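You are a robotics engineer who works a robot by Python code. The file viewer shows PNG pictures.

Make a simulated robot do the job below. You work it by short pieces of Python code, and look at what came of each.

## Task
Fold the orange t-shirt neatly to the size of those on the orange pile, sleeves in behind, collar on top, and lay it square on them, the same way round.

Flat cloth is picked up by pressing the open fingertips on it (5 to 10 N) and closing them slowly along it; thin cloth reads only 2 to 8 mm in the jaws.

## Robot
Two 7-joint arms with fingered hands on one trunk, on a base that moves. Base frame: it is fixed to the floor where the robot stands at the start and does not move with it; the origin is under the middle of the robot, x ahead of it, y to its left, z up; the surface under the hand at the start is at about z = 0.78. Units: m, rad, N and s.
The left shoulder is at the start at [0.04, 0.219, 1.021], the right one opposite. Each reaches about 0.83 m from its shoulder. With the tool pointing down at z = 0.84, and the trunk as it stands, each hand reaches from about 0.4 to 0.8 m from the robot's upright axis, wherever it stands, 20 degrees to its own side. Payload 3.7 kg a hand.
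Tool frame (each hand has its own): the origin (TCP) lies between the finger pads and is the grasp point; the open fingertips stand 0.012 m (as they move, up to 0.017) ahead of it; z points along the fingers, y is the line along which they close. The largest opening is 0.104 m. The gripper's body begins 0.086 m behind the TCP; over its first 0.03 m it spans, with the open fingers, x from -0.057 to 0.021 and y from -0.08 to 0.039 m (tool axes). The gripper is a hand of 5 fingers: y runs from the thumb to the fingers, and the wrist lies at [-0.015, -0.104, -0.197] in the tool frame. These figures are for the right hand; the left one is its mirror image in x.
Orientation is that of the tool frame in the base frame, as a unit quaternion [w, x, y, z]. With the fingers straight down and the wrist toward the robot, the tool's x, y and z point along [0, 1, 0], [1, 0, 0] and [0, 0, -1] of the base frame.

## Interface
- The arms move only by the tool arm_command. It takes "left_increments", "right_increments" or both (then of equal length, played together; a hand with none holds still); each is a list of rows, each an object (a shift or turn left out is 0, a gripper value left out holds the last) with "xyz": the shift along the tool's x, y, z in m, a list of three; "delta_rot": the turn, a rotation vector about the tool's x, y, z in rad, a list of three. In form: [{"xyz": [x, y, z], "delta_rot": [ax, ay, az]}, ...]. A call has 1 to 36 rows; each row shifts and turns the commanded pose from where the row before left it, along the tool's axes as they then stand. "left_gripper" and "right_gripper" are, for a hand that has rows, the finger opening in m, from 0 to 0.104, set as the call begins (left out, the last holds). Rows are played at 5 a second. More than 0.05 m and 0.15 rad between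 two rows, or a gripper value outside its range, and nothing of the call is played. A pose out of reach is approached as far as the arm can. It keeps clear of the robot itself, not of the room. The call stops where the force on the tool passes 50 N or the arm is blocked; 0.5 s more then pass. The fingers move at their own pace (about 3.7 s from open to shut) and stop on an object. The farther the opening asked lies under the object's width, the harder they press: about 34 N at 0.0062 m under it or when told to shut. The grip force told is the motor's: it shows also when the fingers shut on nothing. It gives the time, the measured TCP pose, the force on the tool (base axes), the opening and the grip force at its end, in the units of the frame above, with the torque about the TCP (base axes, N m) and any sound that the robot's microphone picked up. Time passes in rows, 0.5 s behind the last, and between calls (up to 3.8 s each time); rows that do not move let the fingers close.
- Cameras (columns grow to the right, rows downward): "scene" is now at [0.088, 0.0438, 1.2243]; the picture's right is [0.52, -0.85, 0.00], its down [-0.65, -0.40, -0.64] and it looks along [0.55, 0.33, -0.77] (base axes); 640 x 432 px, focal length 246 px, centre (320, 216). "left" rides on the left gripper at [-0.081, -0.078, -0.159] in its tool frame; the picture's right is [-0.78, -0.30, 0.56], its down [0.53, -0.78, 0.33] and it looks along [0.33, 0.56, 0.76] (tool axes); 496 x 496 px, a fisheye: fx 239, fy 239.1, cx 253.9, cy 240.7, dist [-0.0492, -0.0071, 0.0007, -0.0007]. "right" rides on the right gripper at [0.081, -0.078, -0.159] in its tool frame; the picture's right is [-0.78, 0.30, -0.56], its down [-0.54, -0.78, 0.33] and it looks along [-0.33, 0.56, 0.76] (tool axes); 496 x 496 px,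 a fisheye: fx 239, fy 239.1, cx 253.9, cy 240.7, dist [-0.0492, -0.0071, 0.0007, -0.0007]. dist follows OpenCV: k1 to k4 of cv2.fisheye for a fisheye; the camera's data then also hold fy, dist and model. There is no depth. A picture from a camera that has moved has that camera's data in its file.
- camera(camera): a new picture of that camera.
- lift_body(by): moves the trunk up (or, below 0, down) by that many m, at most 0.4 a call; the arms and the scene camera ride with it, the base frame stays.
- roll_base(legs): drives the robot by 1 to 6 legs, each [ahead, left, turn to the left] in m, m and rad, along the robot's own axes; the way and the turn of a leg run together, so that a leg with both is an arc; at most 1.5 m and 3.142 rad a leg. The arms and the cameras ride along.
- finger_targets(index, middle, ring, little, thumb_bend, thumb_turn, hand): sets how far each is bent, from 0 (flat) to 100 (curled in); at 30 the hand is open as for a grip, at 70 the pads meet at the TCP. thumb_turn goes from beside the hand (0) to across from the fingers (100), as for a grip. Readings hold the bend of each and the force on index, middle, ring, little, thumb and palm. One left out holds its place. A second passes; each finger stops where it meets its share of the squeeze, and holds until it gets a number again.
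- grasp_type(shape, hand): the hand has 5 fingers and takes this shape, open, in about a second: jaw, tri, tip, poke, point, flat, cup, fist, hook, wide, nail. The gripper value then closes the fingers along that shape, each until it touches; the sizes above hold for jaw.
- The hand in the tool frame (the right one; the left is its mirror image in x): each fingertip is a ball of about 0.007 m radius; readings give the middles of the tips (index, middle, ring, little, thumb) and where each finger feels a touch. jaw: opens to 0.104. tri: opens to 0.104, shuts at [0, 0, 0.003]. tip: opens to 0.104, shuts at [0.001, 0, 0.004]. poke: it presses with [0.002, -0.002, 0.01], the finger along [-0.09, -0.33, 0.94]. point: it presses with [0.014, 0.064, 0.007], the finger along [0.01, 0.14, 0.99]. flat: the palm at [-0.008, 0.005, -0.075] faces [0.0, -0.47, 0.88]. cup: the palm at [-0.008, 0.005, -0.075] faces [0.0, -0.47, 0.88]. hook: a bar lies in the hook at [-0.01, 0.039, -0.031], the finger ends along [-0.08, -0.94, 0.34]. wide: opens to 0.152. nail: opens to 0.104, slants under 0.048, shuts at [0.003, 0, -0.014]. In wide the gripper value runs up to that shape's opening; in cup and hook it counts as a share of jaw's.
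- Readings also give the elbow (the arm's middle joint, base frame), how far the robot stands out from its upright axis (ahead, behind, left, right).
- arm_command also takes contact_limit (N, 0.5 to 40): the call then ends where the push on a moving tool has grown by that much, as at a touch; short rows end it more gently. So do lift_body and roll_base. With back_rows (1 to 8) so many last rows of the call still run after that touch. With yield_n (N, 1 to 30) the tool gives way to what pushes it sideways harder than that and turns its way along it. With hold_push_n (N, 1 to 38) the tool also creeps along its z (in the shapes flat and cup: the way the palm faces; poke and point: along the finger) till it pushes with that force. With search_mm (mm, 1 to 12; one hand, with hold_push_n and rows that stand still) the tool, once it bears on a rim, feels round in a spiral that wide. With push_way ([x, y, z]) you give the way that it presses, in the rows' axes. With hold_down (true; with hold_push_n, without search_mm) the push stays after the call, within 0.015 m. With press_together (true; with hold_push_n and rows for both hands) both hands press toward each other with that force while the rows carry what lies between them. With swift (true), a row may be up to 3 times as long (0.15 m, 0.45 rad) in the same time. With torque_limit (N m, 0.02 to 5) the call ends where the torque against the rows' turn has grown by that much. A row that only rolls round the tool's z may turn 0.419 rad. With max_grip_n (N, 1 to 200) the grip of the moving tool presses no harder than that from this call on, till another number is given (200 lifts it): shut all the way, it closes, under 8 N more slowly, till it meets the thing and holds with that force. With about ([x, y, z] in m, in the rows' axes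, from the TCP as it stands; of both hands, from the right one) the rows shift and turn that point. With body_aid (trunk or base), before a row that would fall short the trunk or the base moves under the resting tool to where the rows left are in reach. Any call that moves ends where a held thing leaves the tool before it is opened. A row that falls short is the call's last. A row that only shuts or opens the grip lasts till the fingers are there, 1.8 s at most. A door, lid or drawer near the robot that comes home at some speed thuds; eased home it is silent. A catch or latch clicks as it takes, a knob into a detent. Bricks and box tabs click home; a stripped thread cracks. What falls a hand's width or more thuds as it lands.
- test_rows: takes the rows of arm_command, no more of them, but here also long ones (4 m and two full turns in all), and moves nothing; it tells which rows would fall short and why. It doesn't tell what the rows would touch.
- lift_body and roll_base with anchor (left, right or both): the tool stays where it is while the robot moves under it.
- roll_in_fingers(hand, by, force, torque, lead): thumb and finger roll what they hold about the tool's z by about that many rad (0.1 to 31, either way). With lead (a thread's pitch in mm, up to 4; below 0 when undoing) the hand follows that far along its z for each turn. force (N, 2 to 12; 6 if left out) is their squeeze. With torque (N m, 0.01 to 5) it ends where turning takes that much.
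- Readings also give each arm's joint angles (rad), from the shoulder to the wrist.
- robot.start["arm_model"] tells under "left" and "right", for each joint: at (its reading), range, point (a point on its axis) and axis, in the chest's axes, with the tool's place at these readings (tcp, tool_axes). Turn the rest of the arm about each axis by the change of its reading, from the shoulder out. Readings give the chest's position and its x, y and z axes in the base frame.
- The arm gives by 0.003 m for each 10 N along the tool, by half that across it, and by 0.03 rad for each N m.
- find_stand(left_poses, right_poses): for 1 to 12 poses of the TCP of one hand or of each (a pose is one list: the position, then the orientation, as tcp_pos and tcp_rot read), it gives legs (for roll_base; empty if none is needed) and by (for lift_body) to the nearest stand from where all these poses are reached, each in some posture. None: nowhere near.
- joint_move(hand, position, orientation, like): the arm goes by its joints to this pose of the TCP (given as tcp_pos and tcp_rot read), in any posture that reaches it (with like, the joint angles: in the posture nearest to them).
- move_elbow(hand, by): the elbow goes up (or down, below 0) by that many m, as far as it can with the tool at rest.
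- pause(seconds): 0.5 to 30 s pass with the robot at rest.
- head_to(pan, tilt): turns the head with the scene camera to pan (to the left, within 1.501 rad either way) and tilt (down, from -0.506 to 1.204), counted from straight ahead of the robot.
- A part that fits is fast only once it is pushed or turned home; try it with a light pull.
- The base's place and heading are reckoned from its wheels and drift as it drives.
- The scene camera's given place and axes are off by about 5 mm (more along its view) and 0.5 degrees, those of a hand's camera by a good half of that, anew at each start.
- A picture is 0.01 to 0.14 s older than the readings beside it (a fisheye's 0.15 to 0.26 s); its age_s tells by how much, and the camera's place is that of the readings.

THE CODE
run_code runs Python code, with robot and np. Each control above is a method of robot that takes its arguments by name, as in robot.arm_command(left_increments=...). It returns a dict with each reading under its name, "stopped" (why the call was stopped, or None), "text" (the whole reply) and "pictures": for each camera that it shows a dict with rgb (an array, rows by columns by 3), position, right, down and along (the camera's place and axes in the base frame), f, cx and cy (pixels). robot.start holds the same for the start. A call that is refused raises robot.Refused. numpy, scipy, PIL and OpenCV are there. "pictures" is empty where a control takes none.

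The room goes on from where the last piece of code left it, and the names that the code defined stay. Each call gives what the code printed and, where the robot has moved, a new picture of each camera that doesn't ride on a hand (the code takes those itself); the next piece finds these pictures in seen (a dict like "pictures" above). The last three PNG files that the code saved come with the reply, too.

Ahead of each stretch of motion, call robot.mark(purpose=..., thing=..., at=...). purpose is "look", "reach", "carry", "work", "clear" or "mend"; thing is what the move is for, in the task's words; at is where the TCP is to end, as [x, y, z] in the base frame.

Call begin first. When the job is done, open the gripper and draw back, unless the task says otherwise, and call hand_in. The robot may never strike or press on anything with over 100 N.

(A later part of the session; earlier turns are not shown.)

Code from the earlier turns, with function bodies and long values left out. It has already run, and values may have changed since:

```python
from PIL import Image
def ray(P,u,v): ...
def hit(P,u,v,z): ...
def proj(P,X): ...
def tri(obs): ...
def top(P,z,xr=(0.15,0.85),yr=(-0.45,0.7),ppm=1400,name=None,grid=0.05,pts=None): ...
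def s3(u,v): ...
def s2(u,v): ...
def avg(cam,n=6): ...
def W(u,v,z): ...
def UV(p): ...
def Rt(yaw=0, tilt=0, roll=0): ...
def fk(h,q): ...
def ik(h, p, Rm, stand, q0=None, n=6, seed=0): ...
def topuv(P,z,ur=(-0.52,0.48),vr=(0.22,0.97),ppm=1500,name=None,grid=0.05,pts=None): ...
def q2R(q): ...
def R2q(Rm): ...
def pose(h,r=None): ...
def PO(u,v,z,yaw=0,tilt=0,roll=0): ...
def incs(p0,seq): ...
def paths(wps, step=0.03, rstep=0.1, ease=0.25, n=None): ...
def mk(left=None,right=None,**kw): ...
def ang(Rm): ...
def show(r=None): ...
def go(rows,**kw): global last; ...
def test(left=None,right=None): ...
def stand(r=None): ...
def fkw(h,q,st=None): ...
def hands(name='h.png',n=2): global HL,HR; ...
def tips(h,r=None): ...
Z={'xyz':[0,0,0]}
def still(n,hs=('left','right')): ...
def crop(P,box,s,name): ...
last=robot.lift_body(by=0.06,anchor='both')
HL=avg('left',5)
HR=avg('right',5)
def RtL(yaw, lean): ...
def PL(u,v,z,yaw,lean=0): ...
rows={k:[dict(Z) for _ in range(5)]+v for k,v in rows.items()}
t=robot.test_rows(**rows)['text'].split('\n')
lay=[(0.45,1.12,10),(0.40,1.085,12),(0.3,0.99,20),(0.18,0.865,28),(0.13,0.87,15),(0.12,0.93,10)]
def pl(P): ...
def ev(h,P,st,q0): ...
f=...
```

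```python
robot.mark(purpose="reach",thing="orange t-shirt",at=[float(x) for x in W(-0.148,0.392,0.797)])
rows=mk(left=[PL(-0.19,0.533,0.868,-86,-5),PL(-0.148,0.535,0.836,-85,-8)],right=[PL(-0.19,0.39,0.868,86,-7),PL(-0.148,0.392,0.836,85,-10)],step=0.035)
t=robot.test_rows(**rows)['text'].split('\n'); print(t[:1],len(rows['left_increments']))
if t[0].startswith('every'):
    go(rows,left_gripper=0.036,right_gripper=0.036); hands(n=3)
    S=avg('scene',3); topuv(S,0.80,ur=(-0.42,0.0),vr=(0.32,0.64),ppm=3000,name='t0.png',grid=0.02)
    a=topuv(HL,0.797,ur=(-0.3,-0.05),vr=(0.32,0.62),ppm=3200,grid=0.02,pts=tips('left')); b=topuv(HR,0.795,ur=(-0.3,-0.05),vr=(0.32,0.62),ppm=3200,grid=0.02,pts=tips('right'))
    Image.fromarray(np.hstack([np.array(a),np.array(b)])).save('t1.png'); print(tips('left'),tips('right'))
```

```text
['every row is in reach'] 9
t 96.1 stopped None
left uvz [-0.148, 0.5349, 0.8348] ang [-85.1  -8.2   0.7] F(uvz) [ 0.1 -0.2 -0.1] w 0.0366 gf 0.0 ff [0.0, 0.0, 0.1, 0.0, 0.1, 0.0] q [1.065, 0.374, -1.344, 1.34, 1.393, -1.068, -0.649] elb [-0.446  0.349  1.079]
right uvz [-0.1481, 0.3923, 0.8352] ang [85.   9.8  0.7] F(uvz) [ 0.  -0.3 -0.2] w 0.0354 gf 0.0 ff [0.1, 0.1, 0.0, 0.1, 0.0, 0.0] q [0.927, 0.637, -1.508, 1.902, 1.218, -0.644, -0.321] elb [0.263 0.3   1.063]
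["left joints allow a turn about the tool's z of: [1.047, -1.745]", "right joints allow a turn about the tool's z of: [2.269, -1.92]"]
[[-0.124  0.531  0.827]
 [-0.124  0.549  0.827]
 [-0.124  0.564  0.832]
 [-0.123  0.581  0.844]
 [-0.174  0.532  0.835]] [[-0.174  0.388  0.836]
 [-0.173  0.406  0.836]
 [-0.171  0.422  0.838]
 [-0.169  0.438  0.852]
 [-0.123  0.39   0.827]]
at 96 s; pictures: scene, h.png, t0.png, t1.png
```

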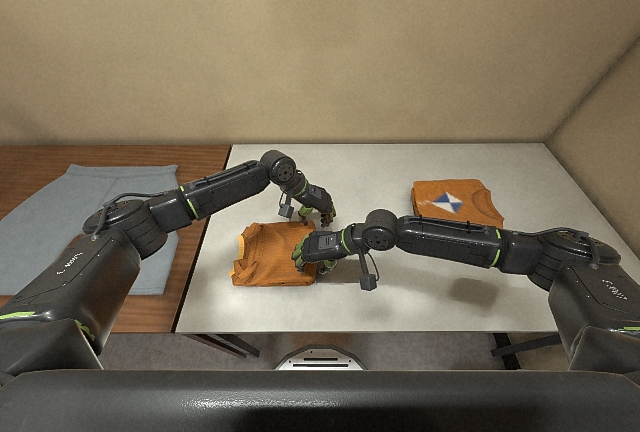

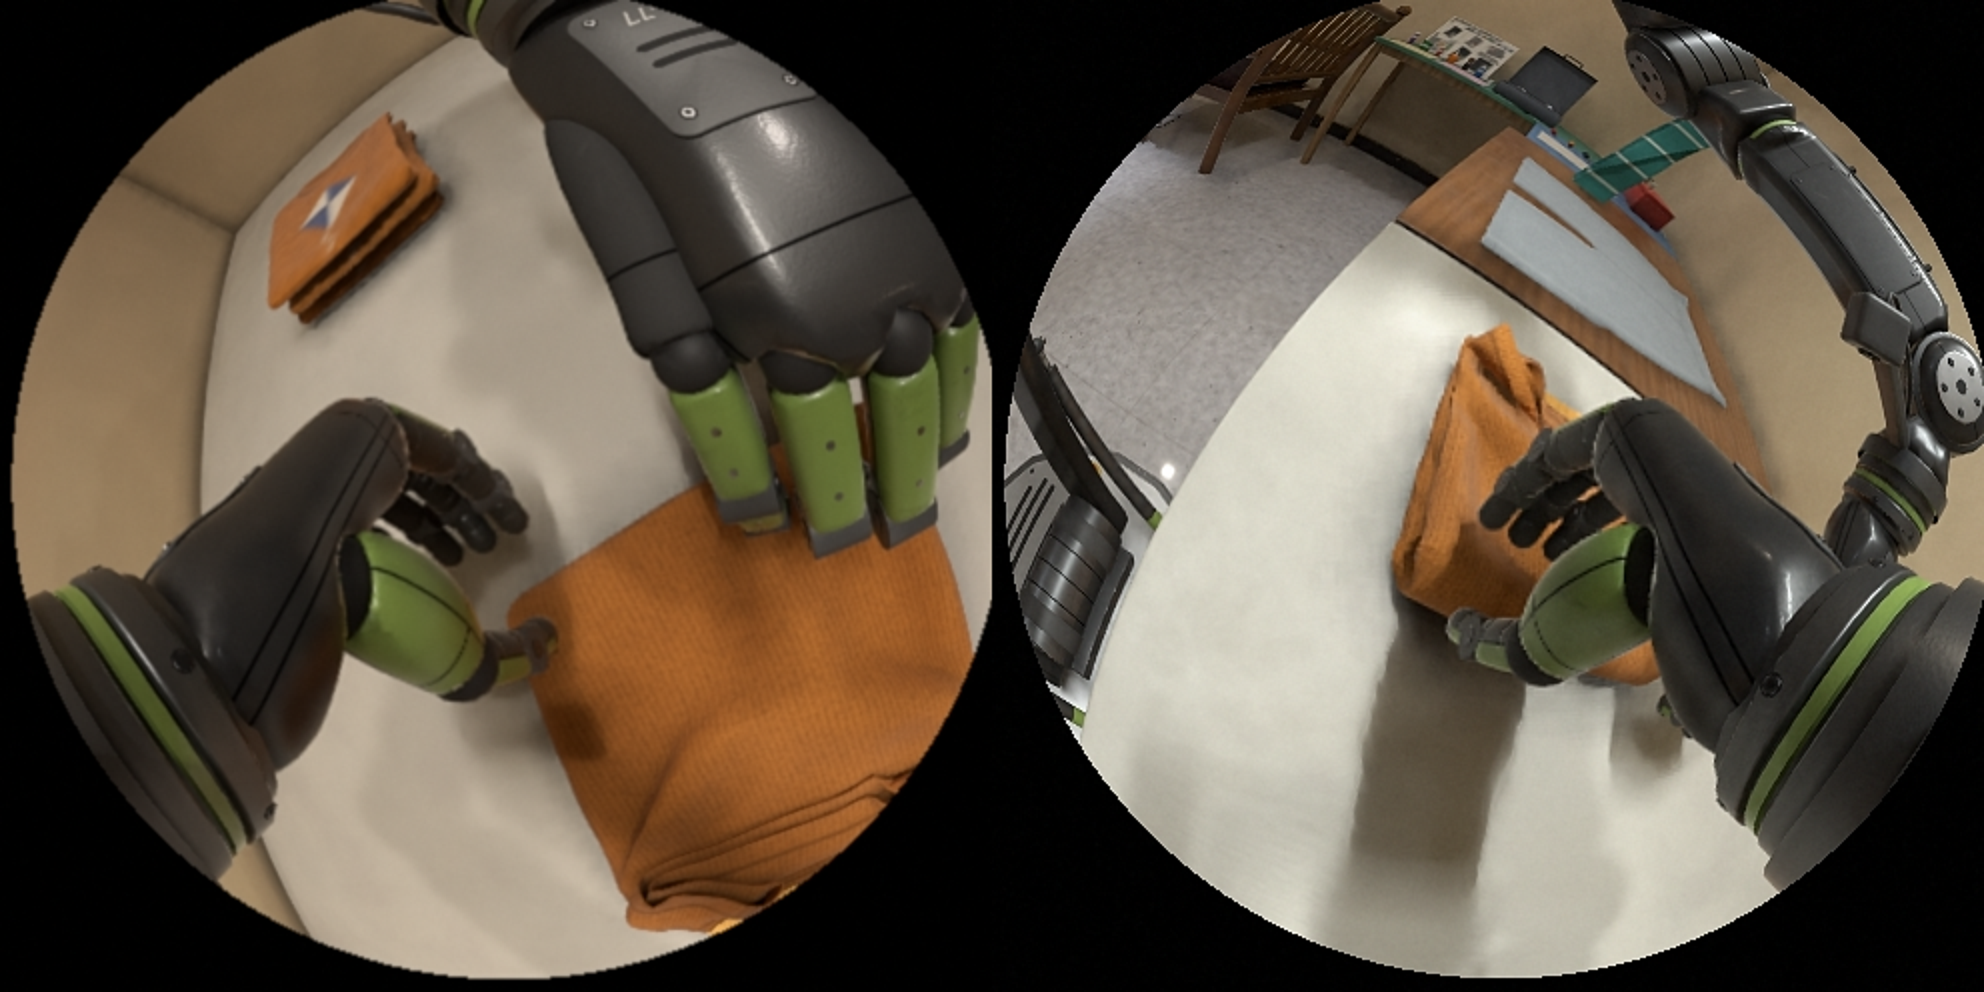

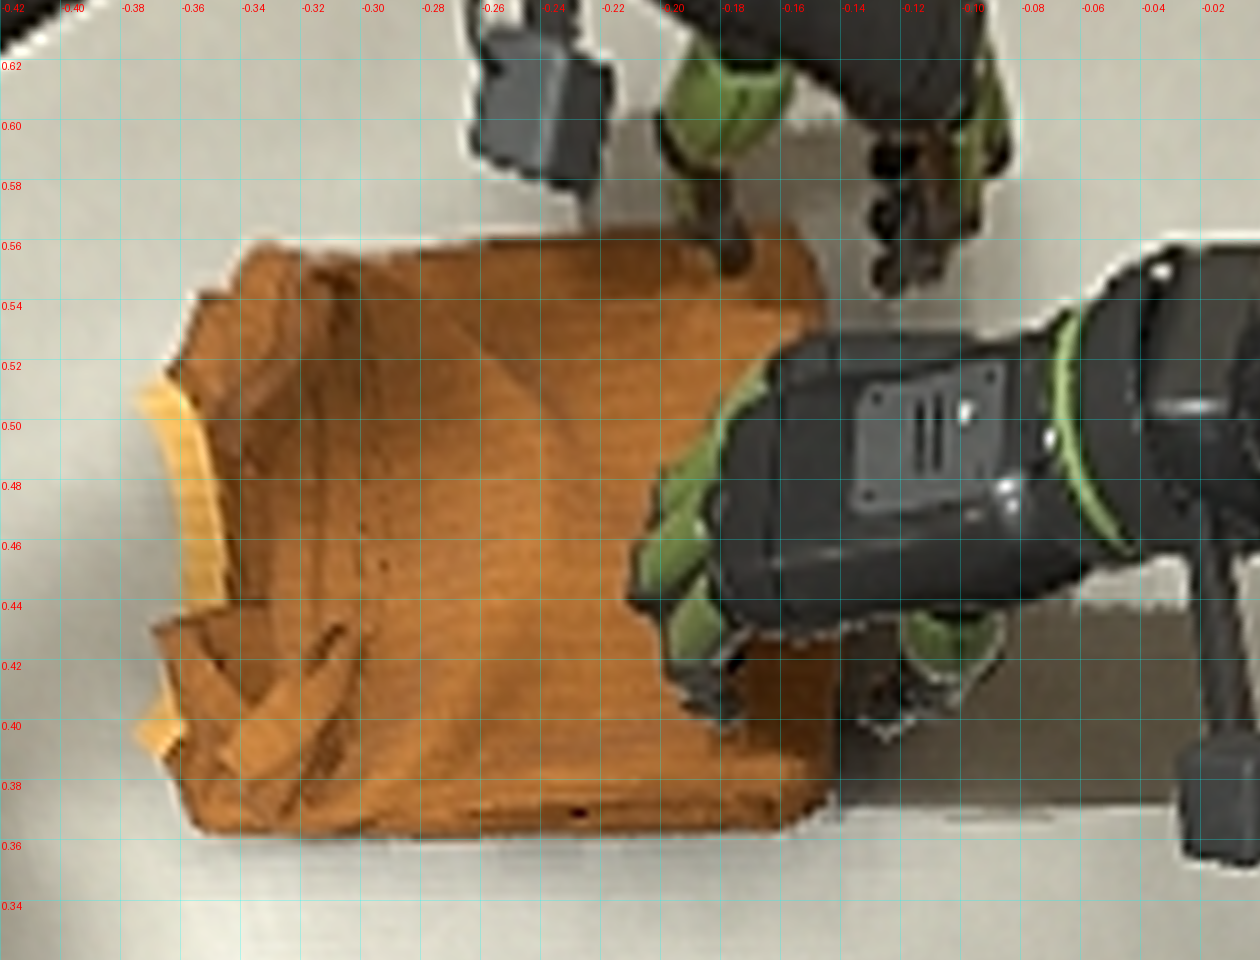

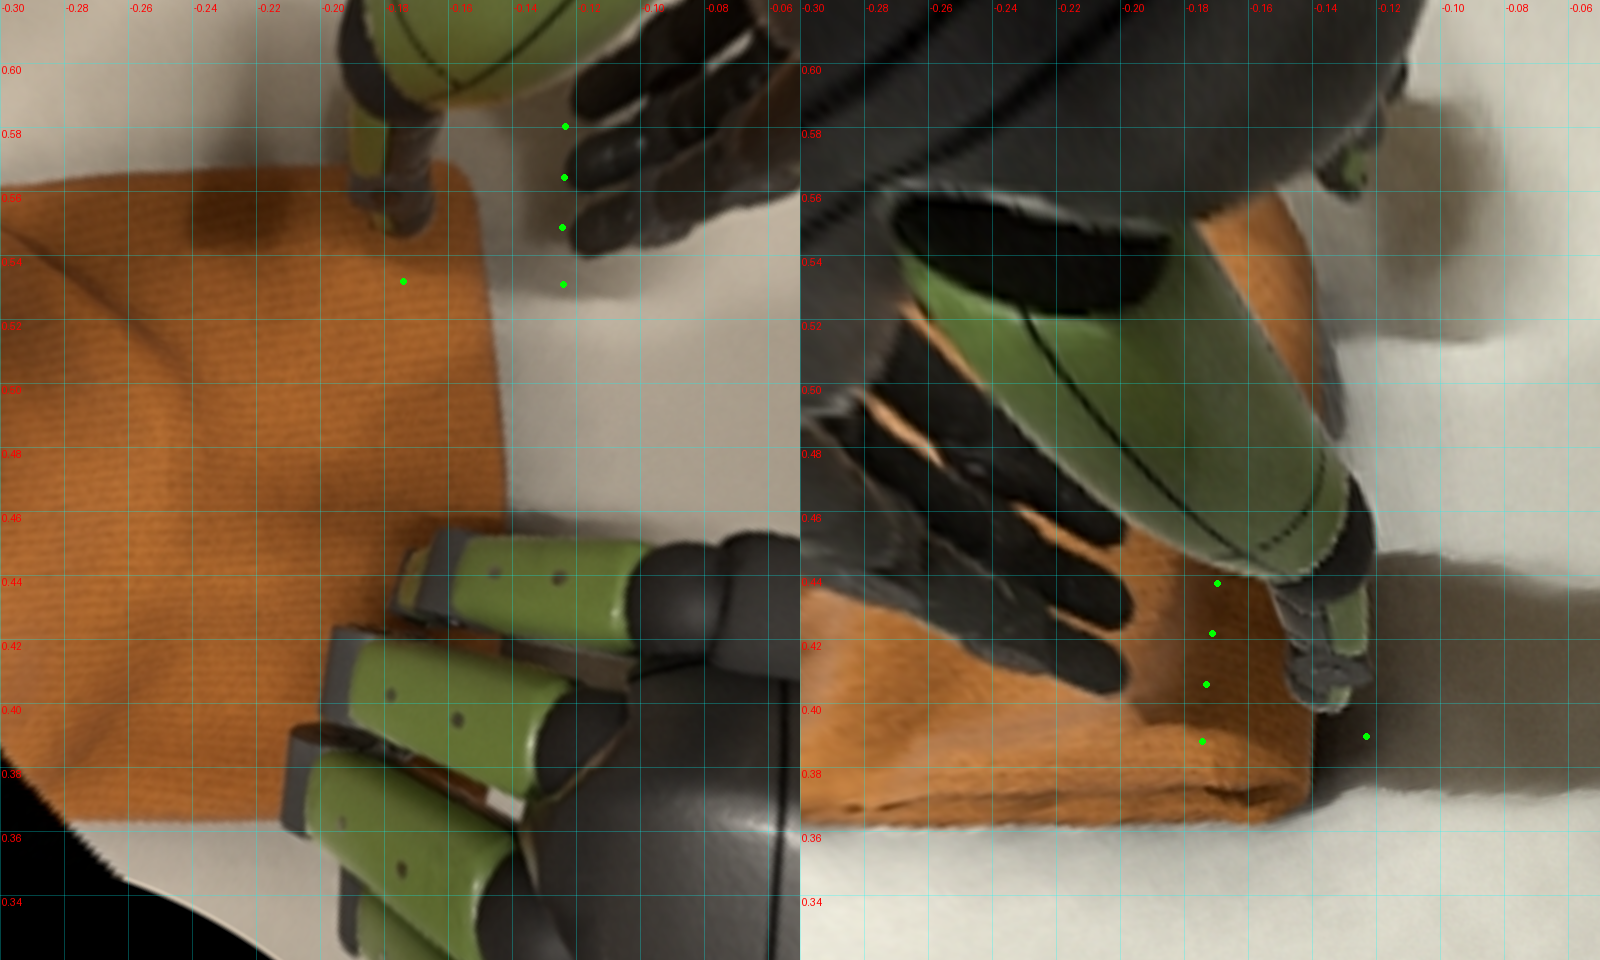

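```python
go(mk(left=[PL(-0.155,0.536,0.808,-85,-8)],right=[PL(-0.147,0.392,0.806,85,-10)],n=4))
go(still(5),hold_push_n=7)
hands('t2.png')
robot.mark(purpose="work",thing="orange t-shirt",at=[float(x) for x in W(-0.147,0.392,0.797)])
go(still(8),hold_push_n=7,left_gripper=0.0,right_gripper=0.0)
hands(n=3)
S=avg('scene',3); topuv(S,0.80,ur=(-0.42,0.0),vr=(0.32,0.64),ppm=3000,name='t0.png',grid=0.02)
print(last['left_fingertips'],last['right_fingertips'])
```

```text
t 97.4 stopped None
left uvz [-0.1546, 0.5359, 0.8087] ang [-85.2  -8.1   0.6] F(uvz) [ 0.3 -0.3  0.3] w 0.0366 gf 0.1 ff [0.0, 0.0, 0.0, 0.0, 0.0, 0.1] q [1.023, 0.367, -1.346, 1.285, 1.389, -1.031, -0.71] elb [-0.444  0.343  1.068]
right uvz [-0.1476, 0.3917, 0.8066] ang [84.9 10.3  1. ] F(uvz) [-0.1 -0.3 -0.2] w 0.0355 gf 0.1 ff [0.1, 0.0, 0.1, 0.0, 0.0, 0.1] q [0.881, 0.621, -1.529, 1.831, 1.239, -0.588, -0.398] elb [0.259 0.295 1.051]
["left joints allow a turn about the tool's z of: [1.047, -1.92]", "right joints allow a turn about the tool's z of: [2.443, -3.142]"]
t 98.9 stopped None
left uvz [-0.1554, 0.5353, 0.7978] ang [-85.2  -7.8   0.7] F(uvz) [ 0.2 -0.4  6. ] w 0.0345 gf 0.0 ff [0.7, 0.0, 0.1, 0.0, 0.0, 0.0] q [1.002, 0.36, -1.342, 1.257, 1.391, -1.012, -0.742] elb [-0.443  0.341  1.062]
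right uvz [-0.1495, 0.3917, 0.7958] ang [84.9 10.1  0.9] F(uvz) [ 2.3 -0.5  8.5] w 0.0364 gf 0.0 ff [0.0, 0.1, 0.0, 0.0, 7.6, 0.0] q [0.867, 0.604, -1.534, 1.796, 1.241, -0.574, -0.421] elb [0.253 0.295 1.046]
["left joints allow a turn about the tool's z of: [0.873, -1.92]", "right joints allow a turn about the tool's z of: [2.269, -3.142]"]
t 102.3 stopped None
left uvz [-0.1566, 0.536, 0.7984] ang [-85.1  -7.8   0.6] F(uvz) [-1.8 -1.3  7.3] w 0.0 gf 34.1 ff [0.0, 0.0, 0.0, 0.0, 0.0, 0.1] q [1.004, 0.358, -1.34, 1.255, 1.393, -1.014, -0.742] elb [-0.441  0.341  1.063]
right uvz [-0.1517, 0.3931, 0.7969] ang [85.  10.6  0.9] F(uvz) [-2.2  1.2  7.2] w 0.001 gf 34.3 ff [0.2, 0.0, 0.0, 0.0, 0.0, 0.0] q [0.866, 0.602, -1.532, 1.791, 1.257, -0.565, -0.436] elb [0.253 0.295 1.046]
["left joints allow a turn about the tool's z of: [0.873, -1.92]", "right joints allow a turn about the tool's z of: [2.269, -3.142]"]
[[-0.0061, 0.0005, 0.0038], [0.0102, -0.0009, 0.0038], [0.0274, 0.0006, 0.0007], [0.0428, 0.0024, -0.0123], [-0.0005, -0.0165, 0.0027]] [[0.0061, 0.0091, 0.0047], [-0.0109, 0.0091, 0.0034], [-0.028, 0.0035, -0.0001], [-0.042, 0.0031, -0.0119], [-0.0013, -0.0077, 0.0022]]
at 103 s; pictures: scene, t2.png, h.png, t0.png
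```

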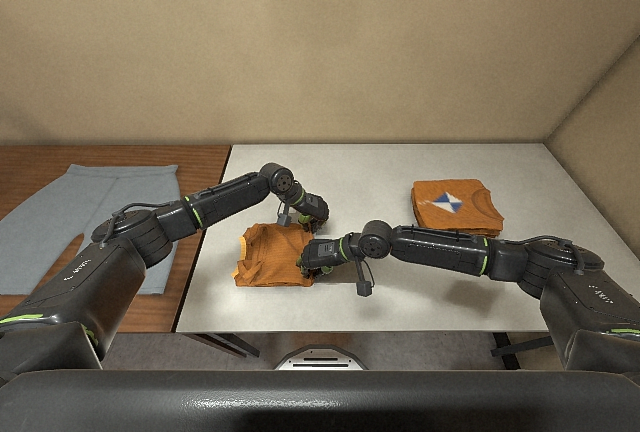

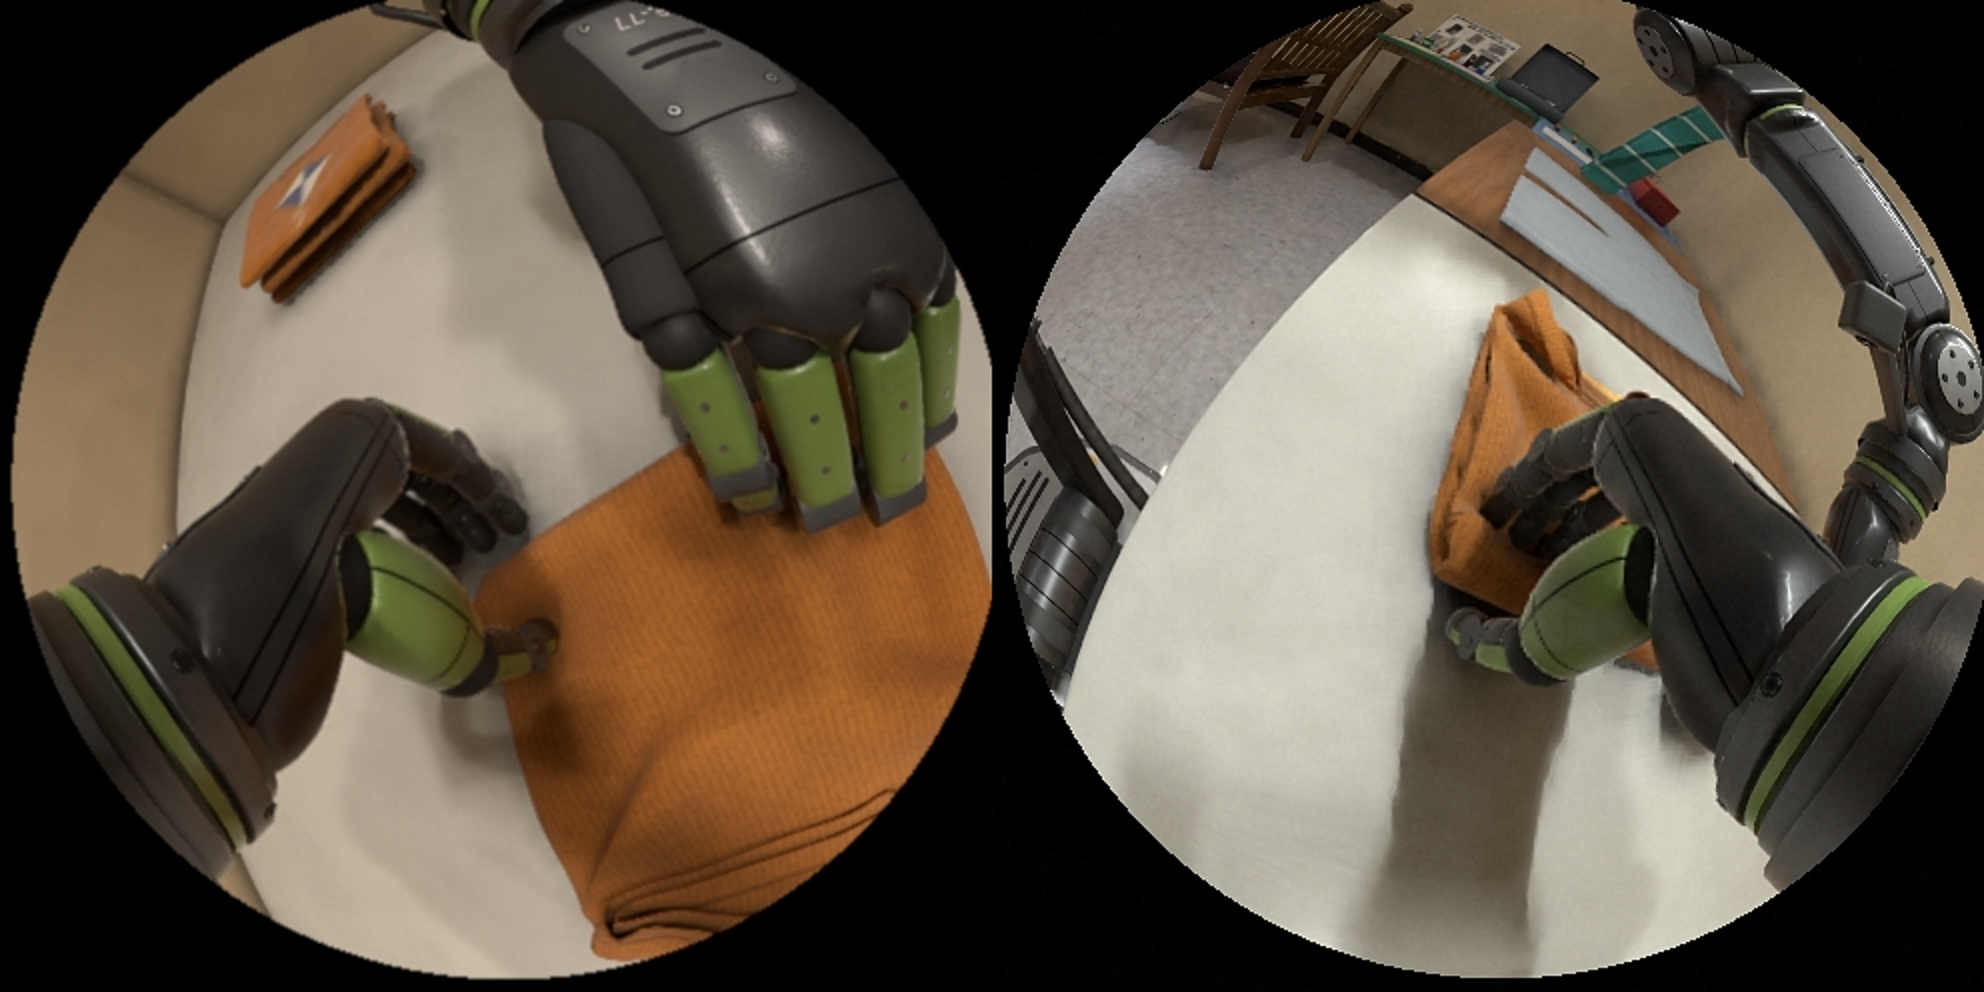

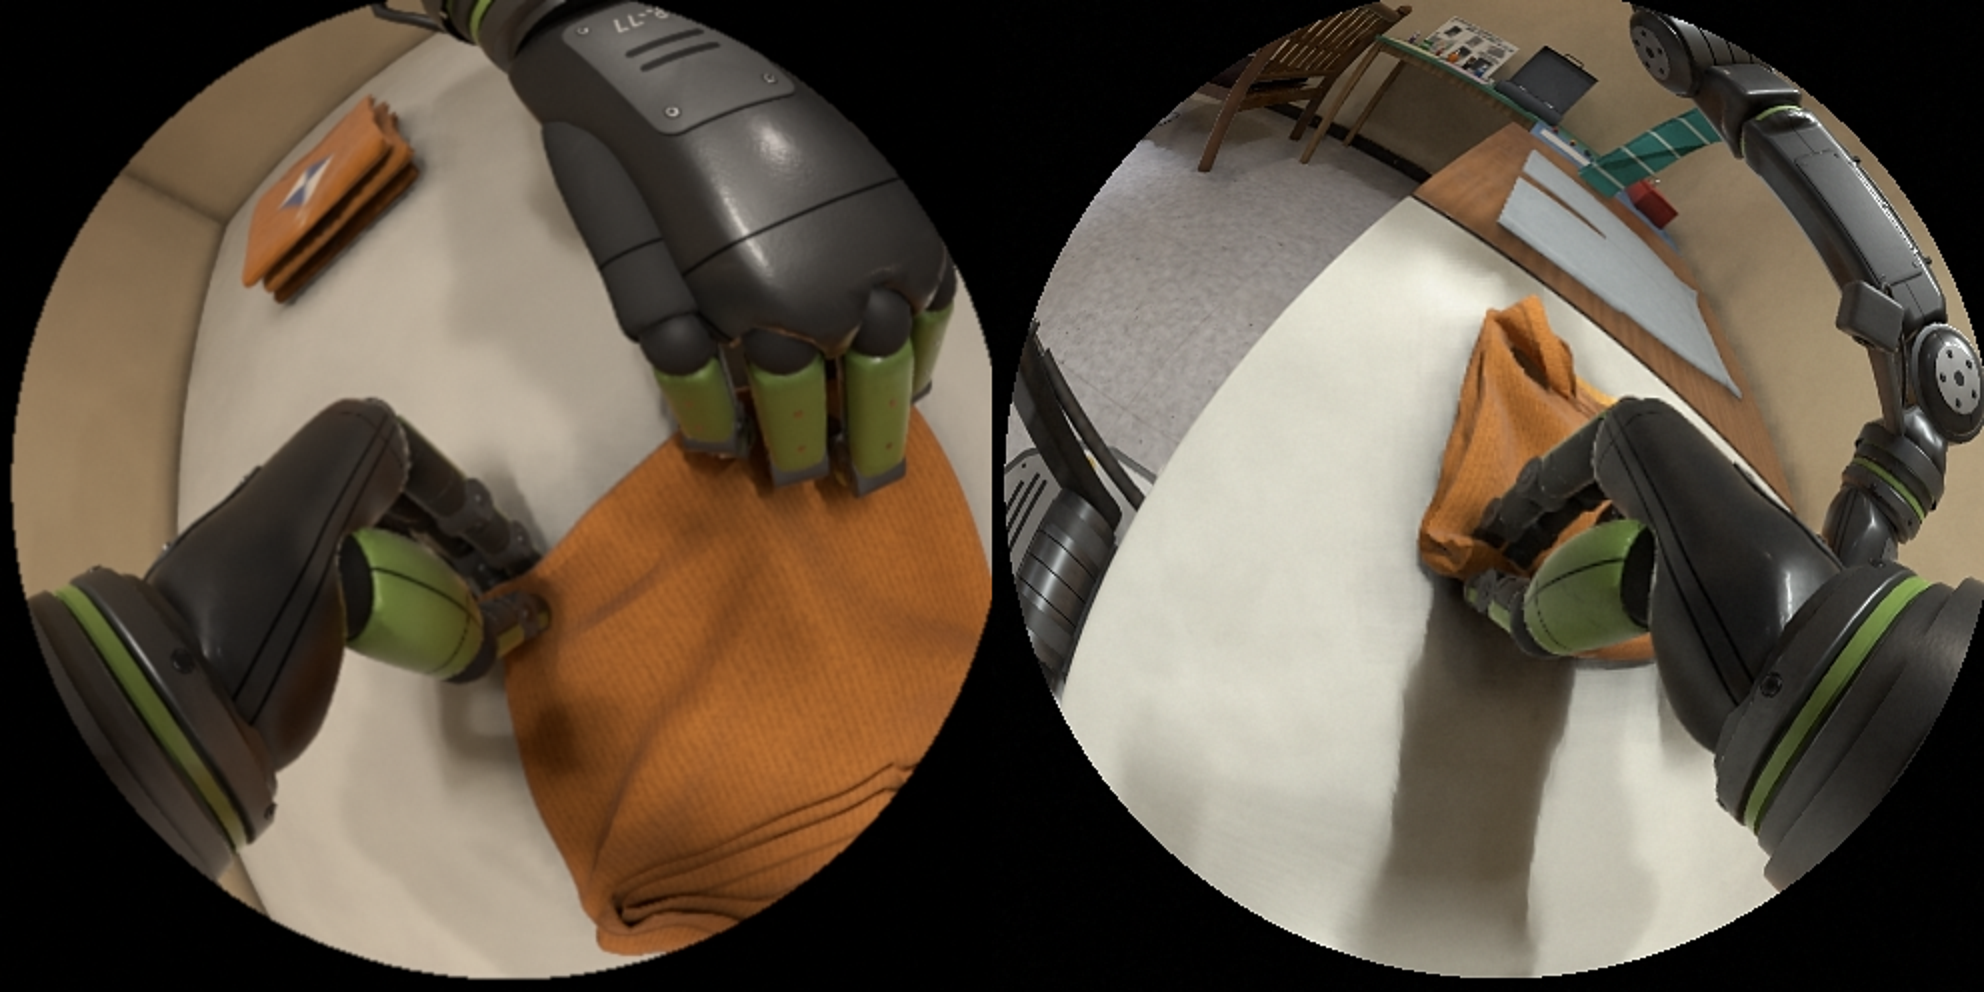

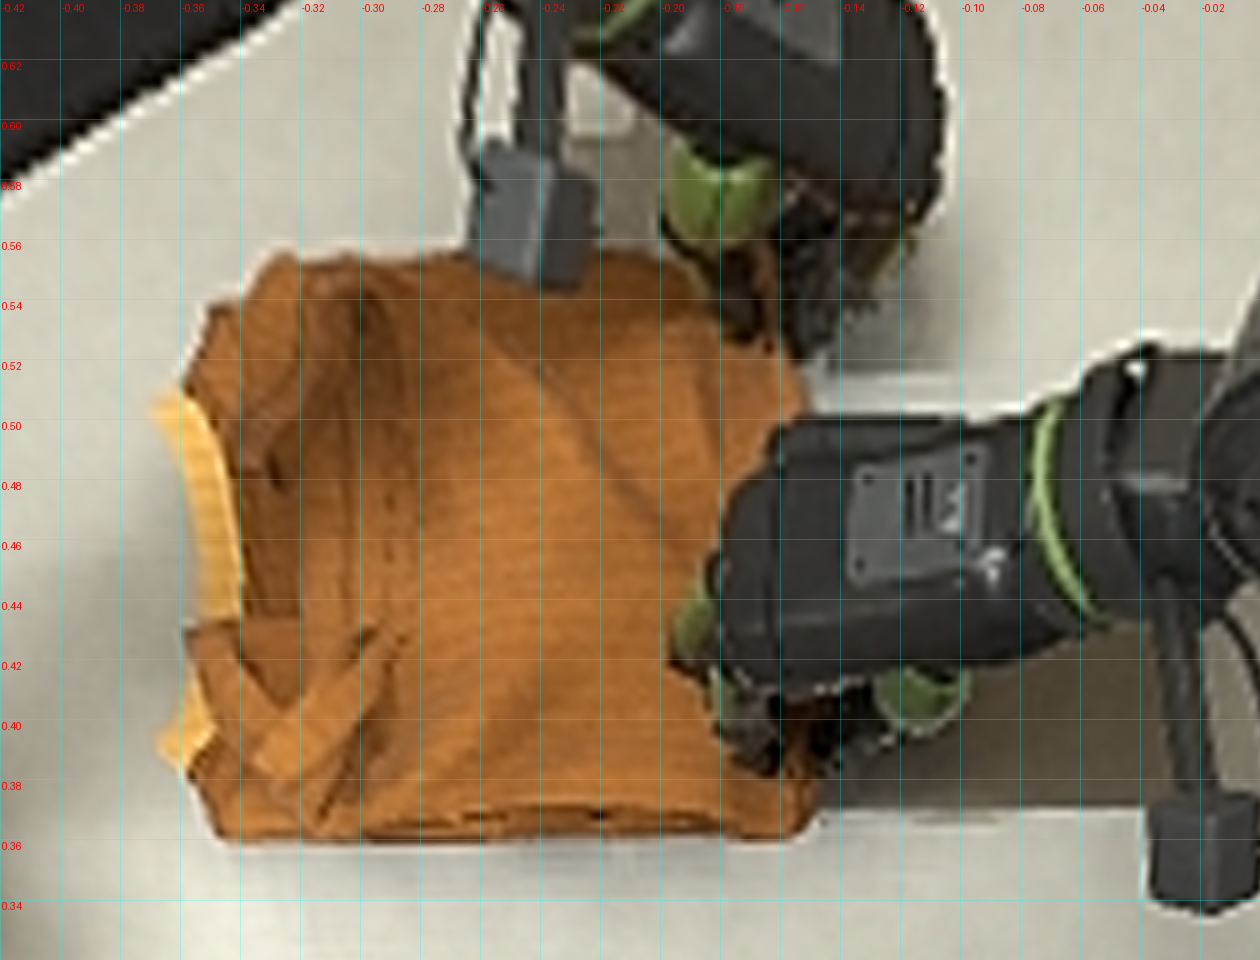

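```python
robot.mark(purpose="carry",thing="orange t-shirt",at=[float(x) for x in W(0.18,0.538,0.865)])
rows=mk(left=[PL(-0.162,0.537,0.84,-85,-8),PL(-0.175,0.537,0.90,-85,-5)],right=[PL(-0.156,0.392,0.839,85,-10),PL(-0.169,0.392,0.899,85,-6)],step=0.018)
go(rows); hands(n=3)
S=avg('scene',3); crop(S,(200,150,420,320),6,'t0.png')
```

```text
t 105.2 stopped None
left uvz [-0.1754, 0.5358, 0.8965] ang [-84.6  -5.2   0.6] F(uvz) [ 0.3 -1.4 -0.6] w 0.0 gf 33.8 ff [0.0, 0.1, 0.0, 0.0, 0.0, 0.0] q [1.105, 0.49, -1.244, 1.48, 1.464, -1.154, -0.635] elb [-0.481  0.343  1.098]
right uvz [-0.1677, 0.3908, 0.8931] ang [85.1  5.7  0.6] F(uvz) [-0.6  1.  -0.4] w 0.0009 gf 34.1 ff [0.0, 0.1, 0.0, 0.0, 0.0, 0.1] q [1.037, 0.564, -1.449, 1.991, 1.18, -0.855, -0.119] elb [0.243 0.327 1.082]
["left joints allow a turn about the tool's z of: [2.094, -1.92]", "right joints allow a turn about the tool's z of: [1.745, -3.142]"]
at 105 s; pictures: scene, h.png, t0.png
```

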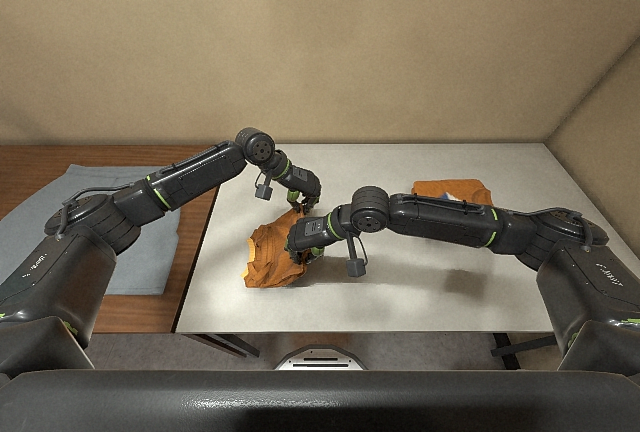

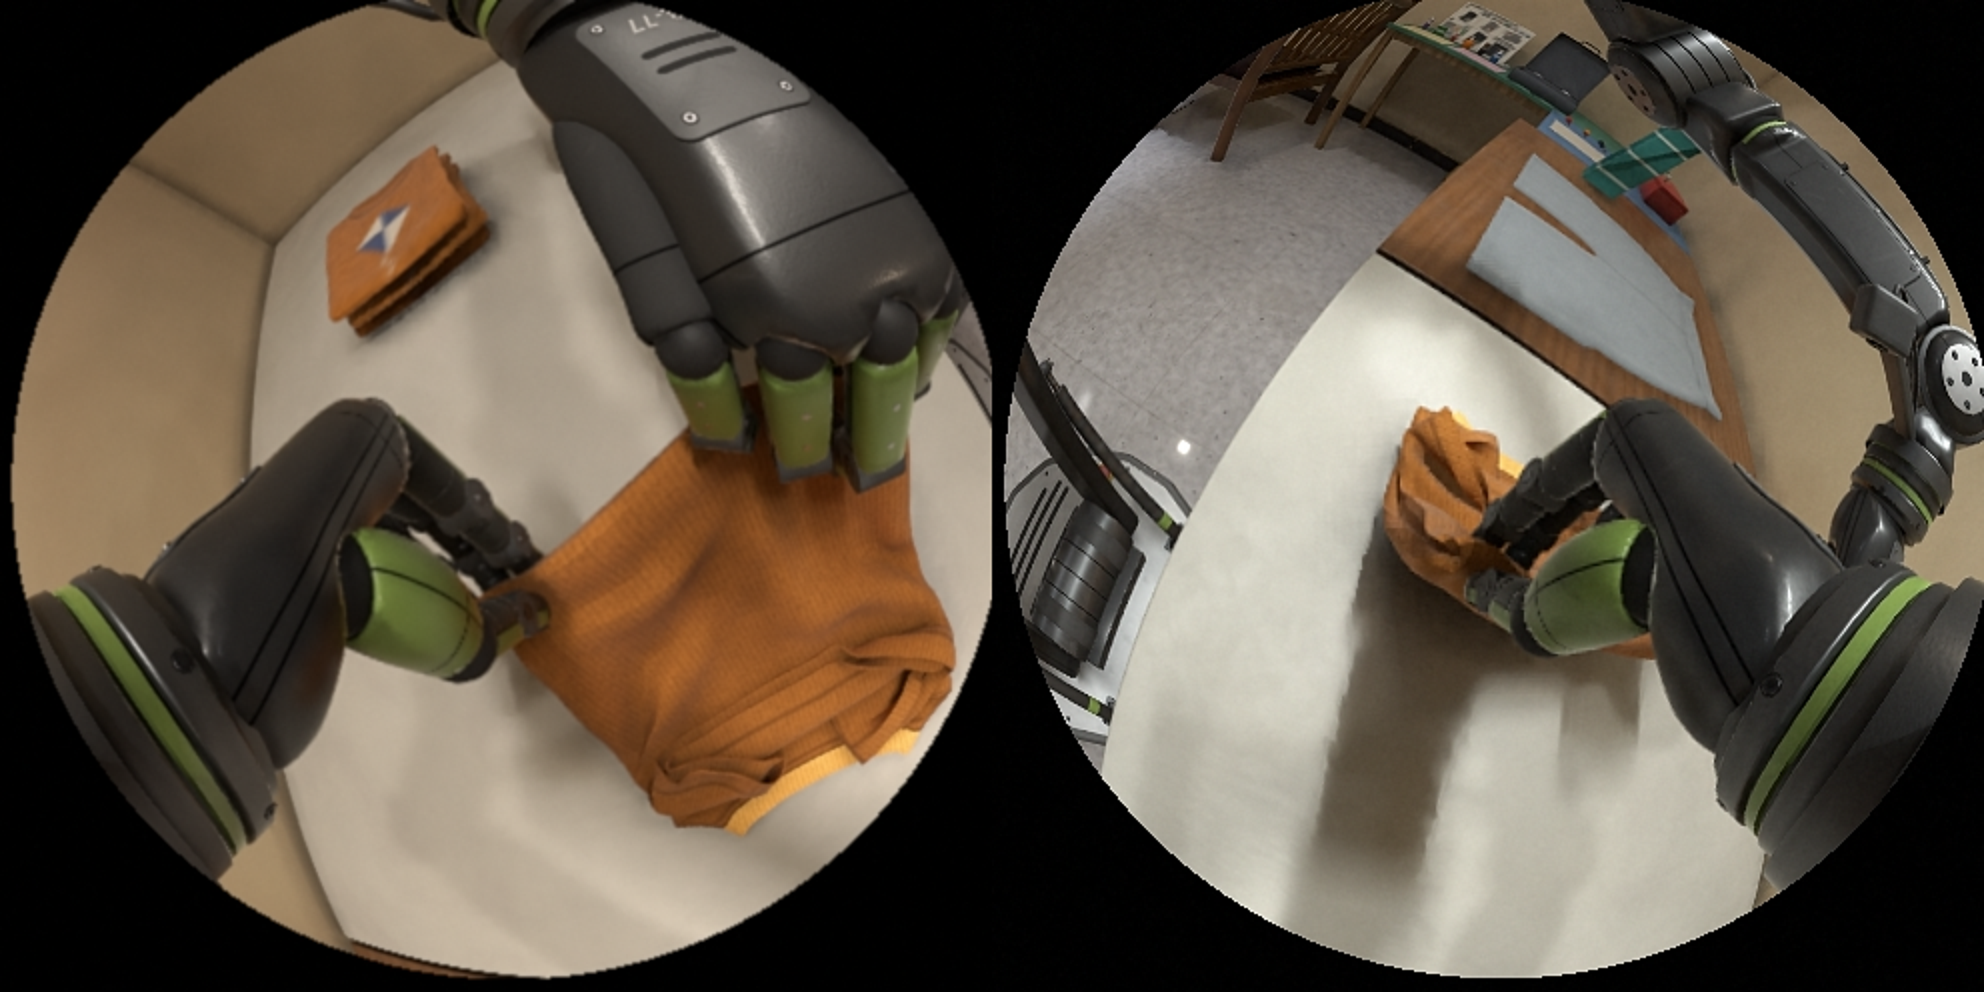

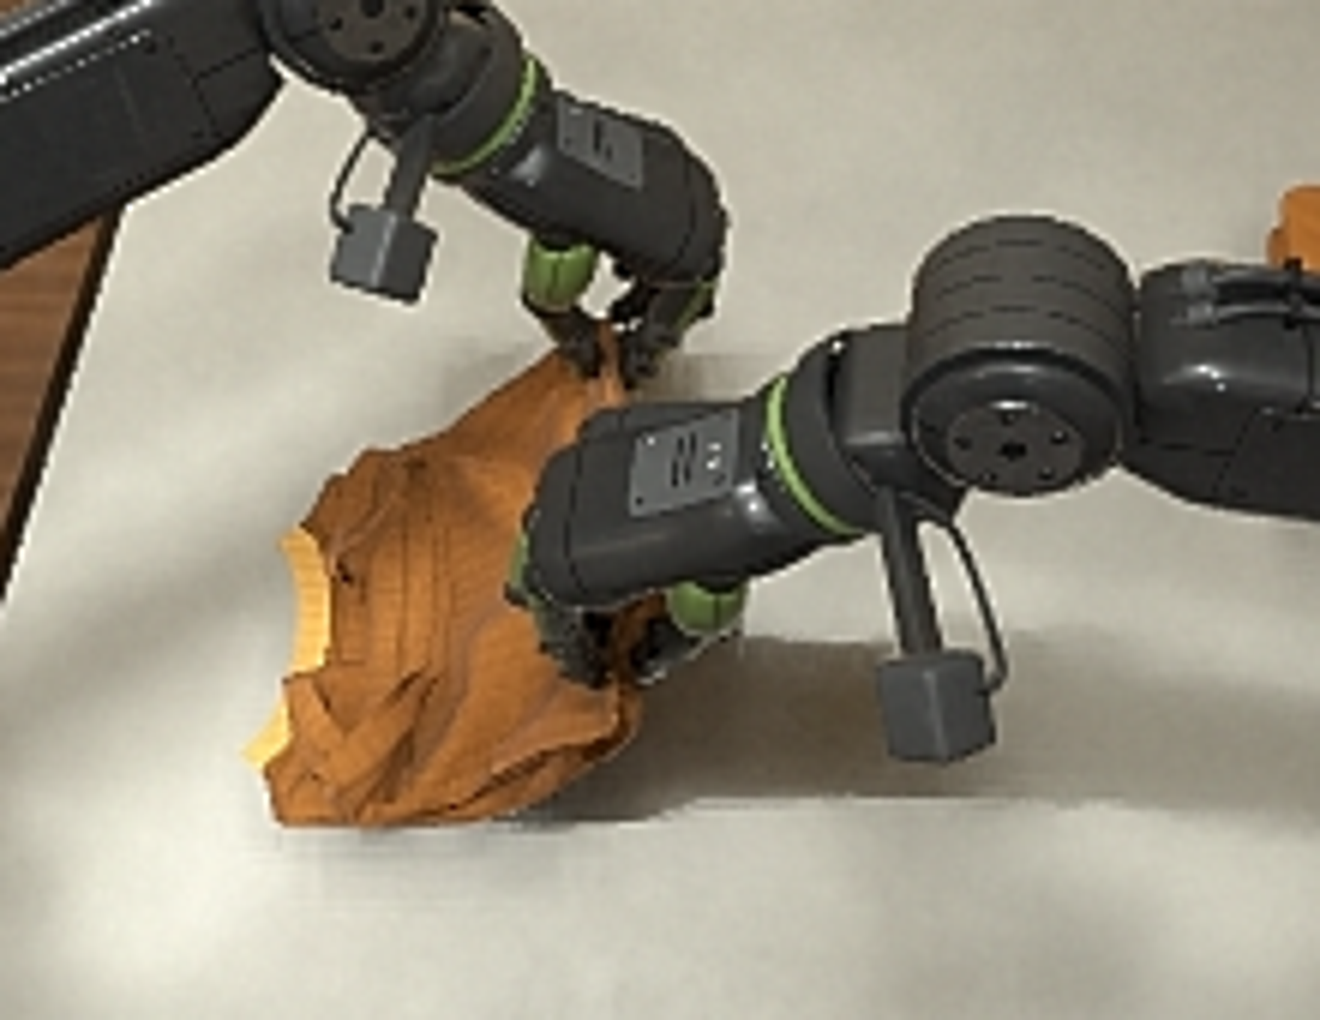

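```python
rows=mk(left=[PL(-0.185,0.536,1.0,-85,0),PL(-0.15,0.56,1.11,-80,12)],right=[PL(-0.180,0.394,0.998,85,0),PL(-0.135,0.419,1.108,85,5)],step=0.024)
t=robot.test_rows(**rows)['text'].split('\n'); print(t[:1],len(rows['left_increments']))
if t[0].startswith('every'):
    go(rows); hands(n=3)
    S=avg('scene',3); crop(S,(200,60,440,320),5,'t0.png')
```

```text
['every row is in reach'] 13
t 108.2 stopped None
left uvz [-0.1511, 0.5606, 1.1111] ang [-79.9  12.   -2.1] F(uvz) [ 0.2 -0.9 -0.5] w 0.0 gf 34.4 ff [0.0, 0.1, 0.1, 0.0, 0.0, 0.1] q [1.349, 0.504, -1.011, 1.482, 1.759, -1.255, -0.501] elb [-0.487  0.363  1.168]
right uvz [-0.1359, 0.4202, 1.1081] ang [84.9 -4.9 -0.2] F(uvz) [-0.4  0.2 -0.7] w 0.0009 gf 34.1 ff [0.0, 0.0, 0.1, 0.0, 0.1, 0.1] q [1.518, 0.492, -1.187, 1.948, 1.663, -1.363, -0.016] elb [0.223 0.375 1.213]
["left joints allow a turn about the tool's z of: [1.396, -3.84]", "right joints allow a turn about the tool's z of: [3.316, -2.793]"]
at 109 s; pictures: scene, h.png, t0.png
```

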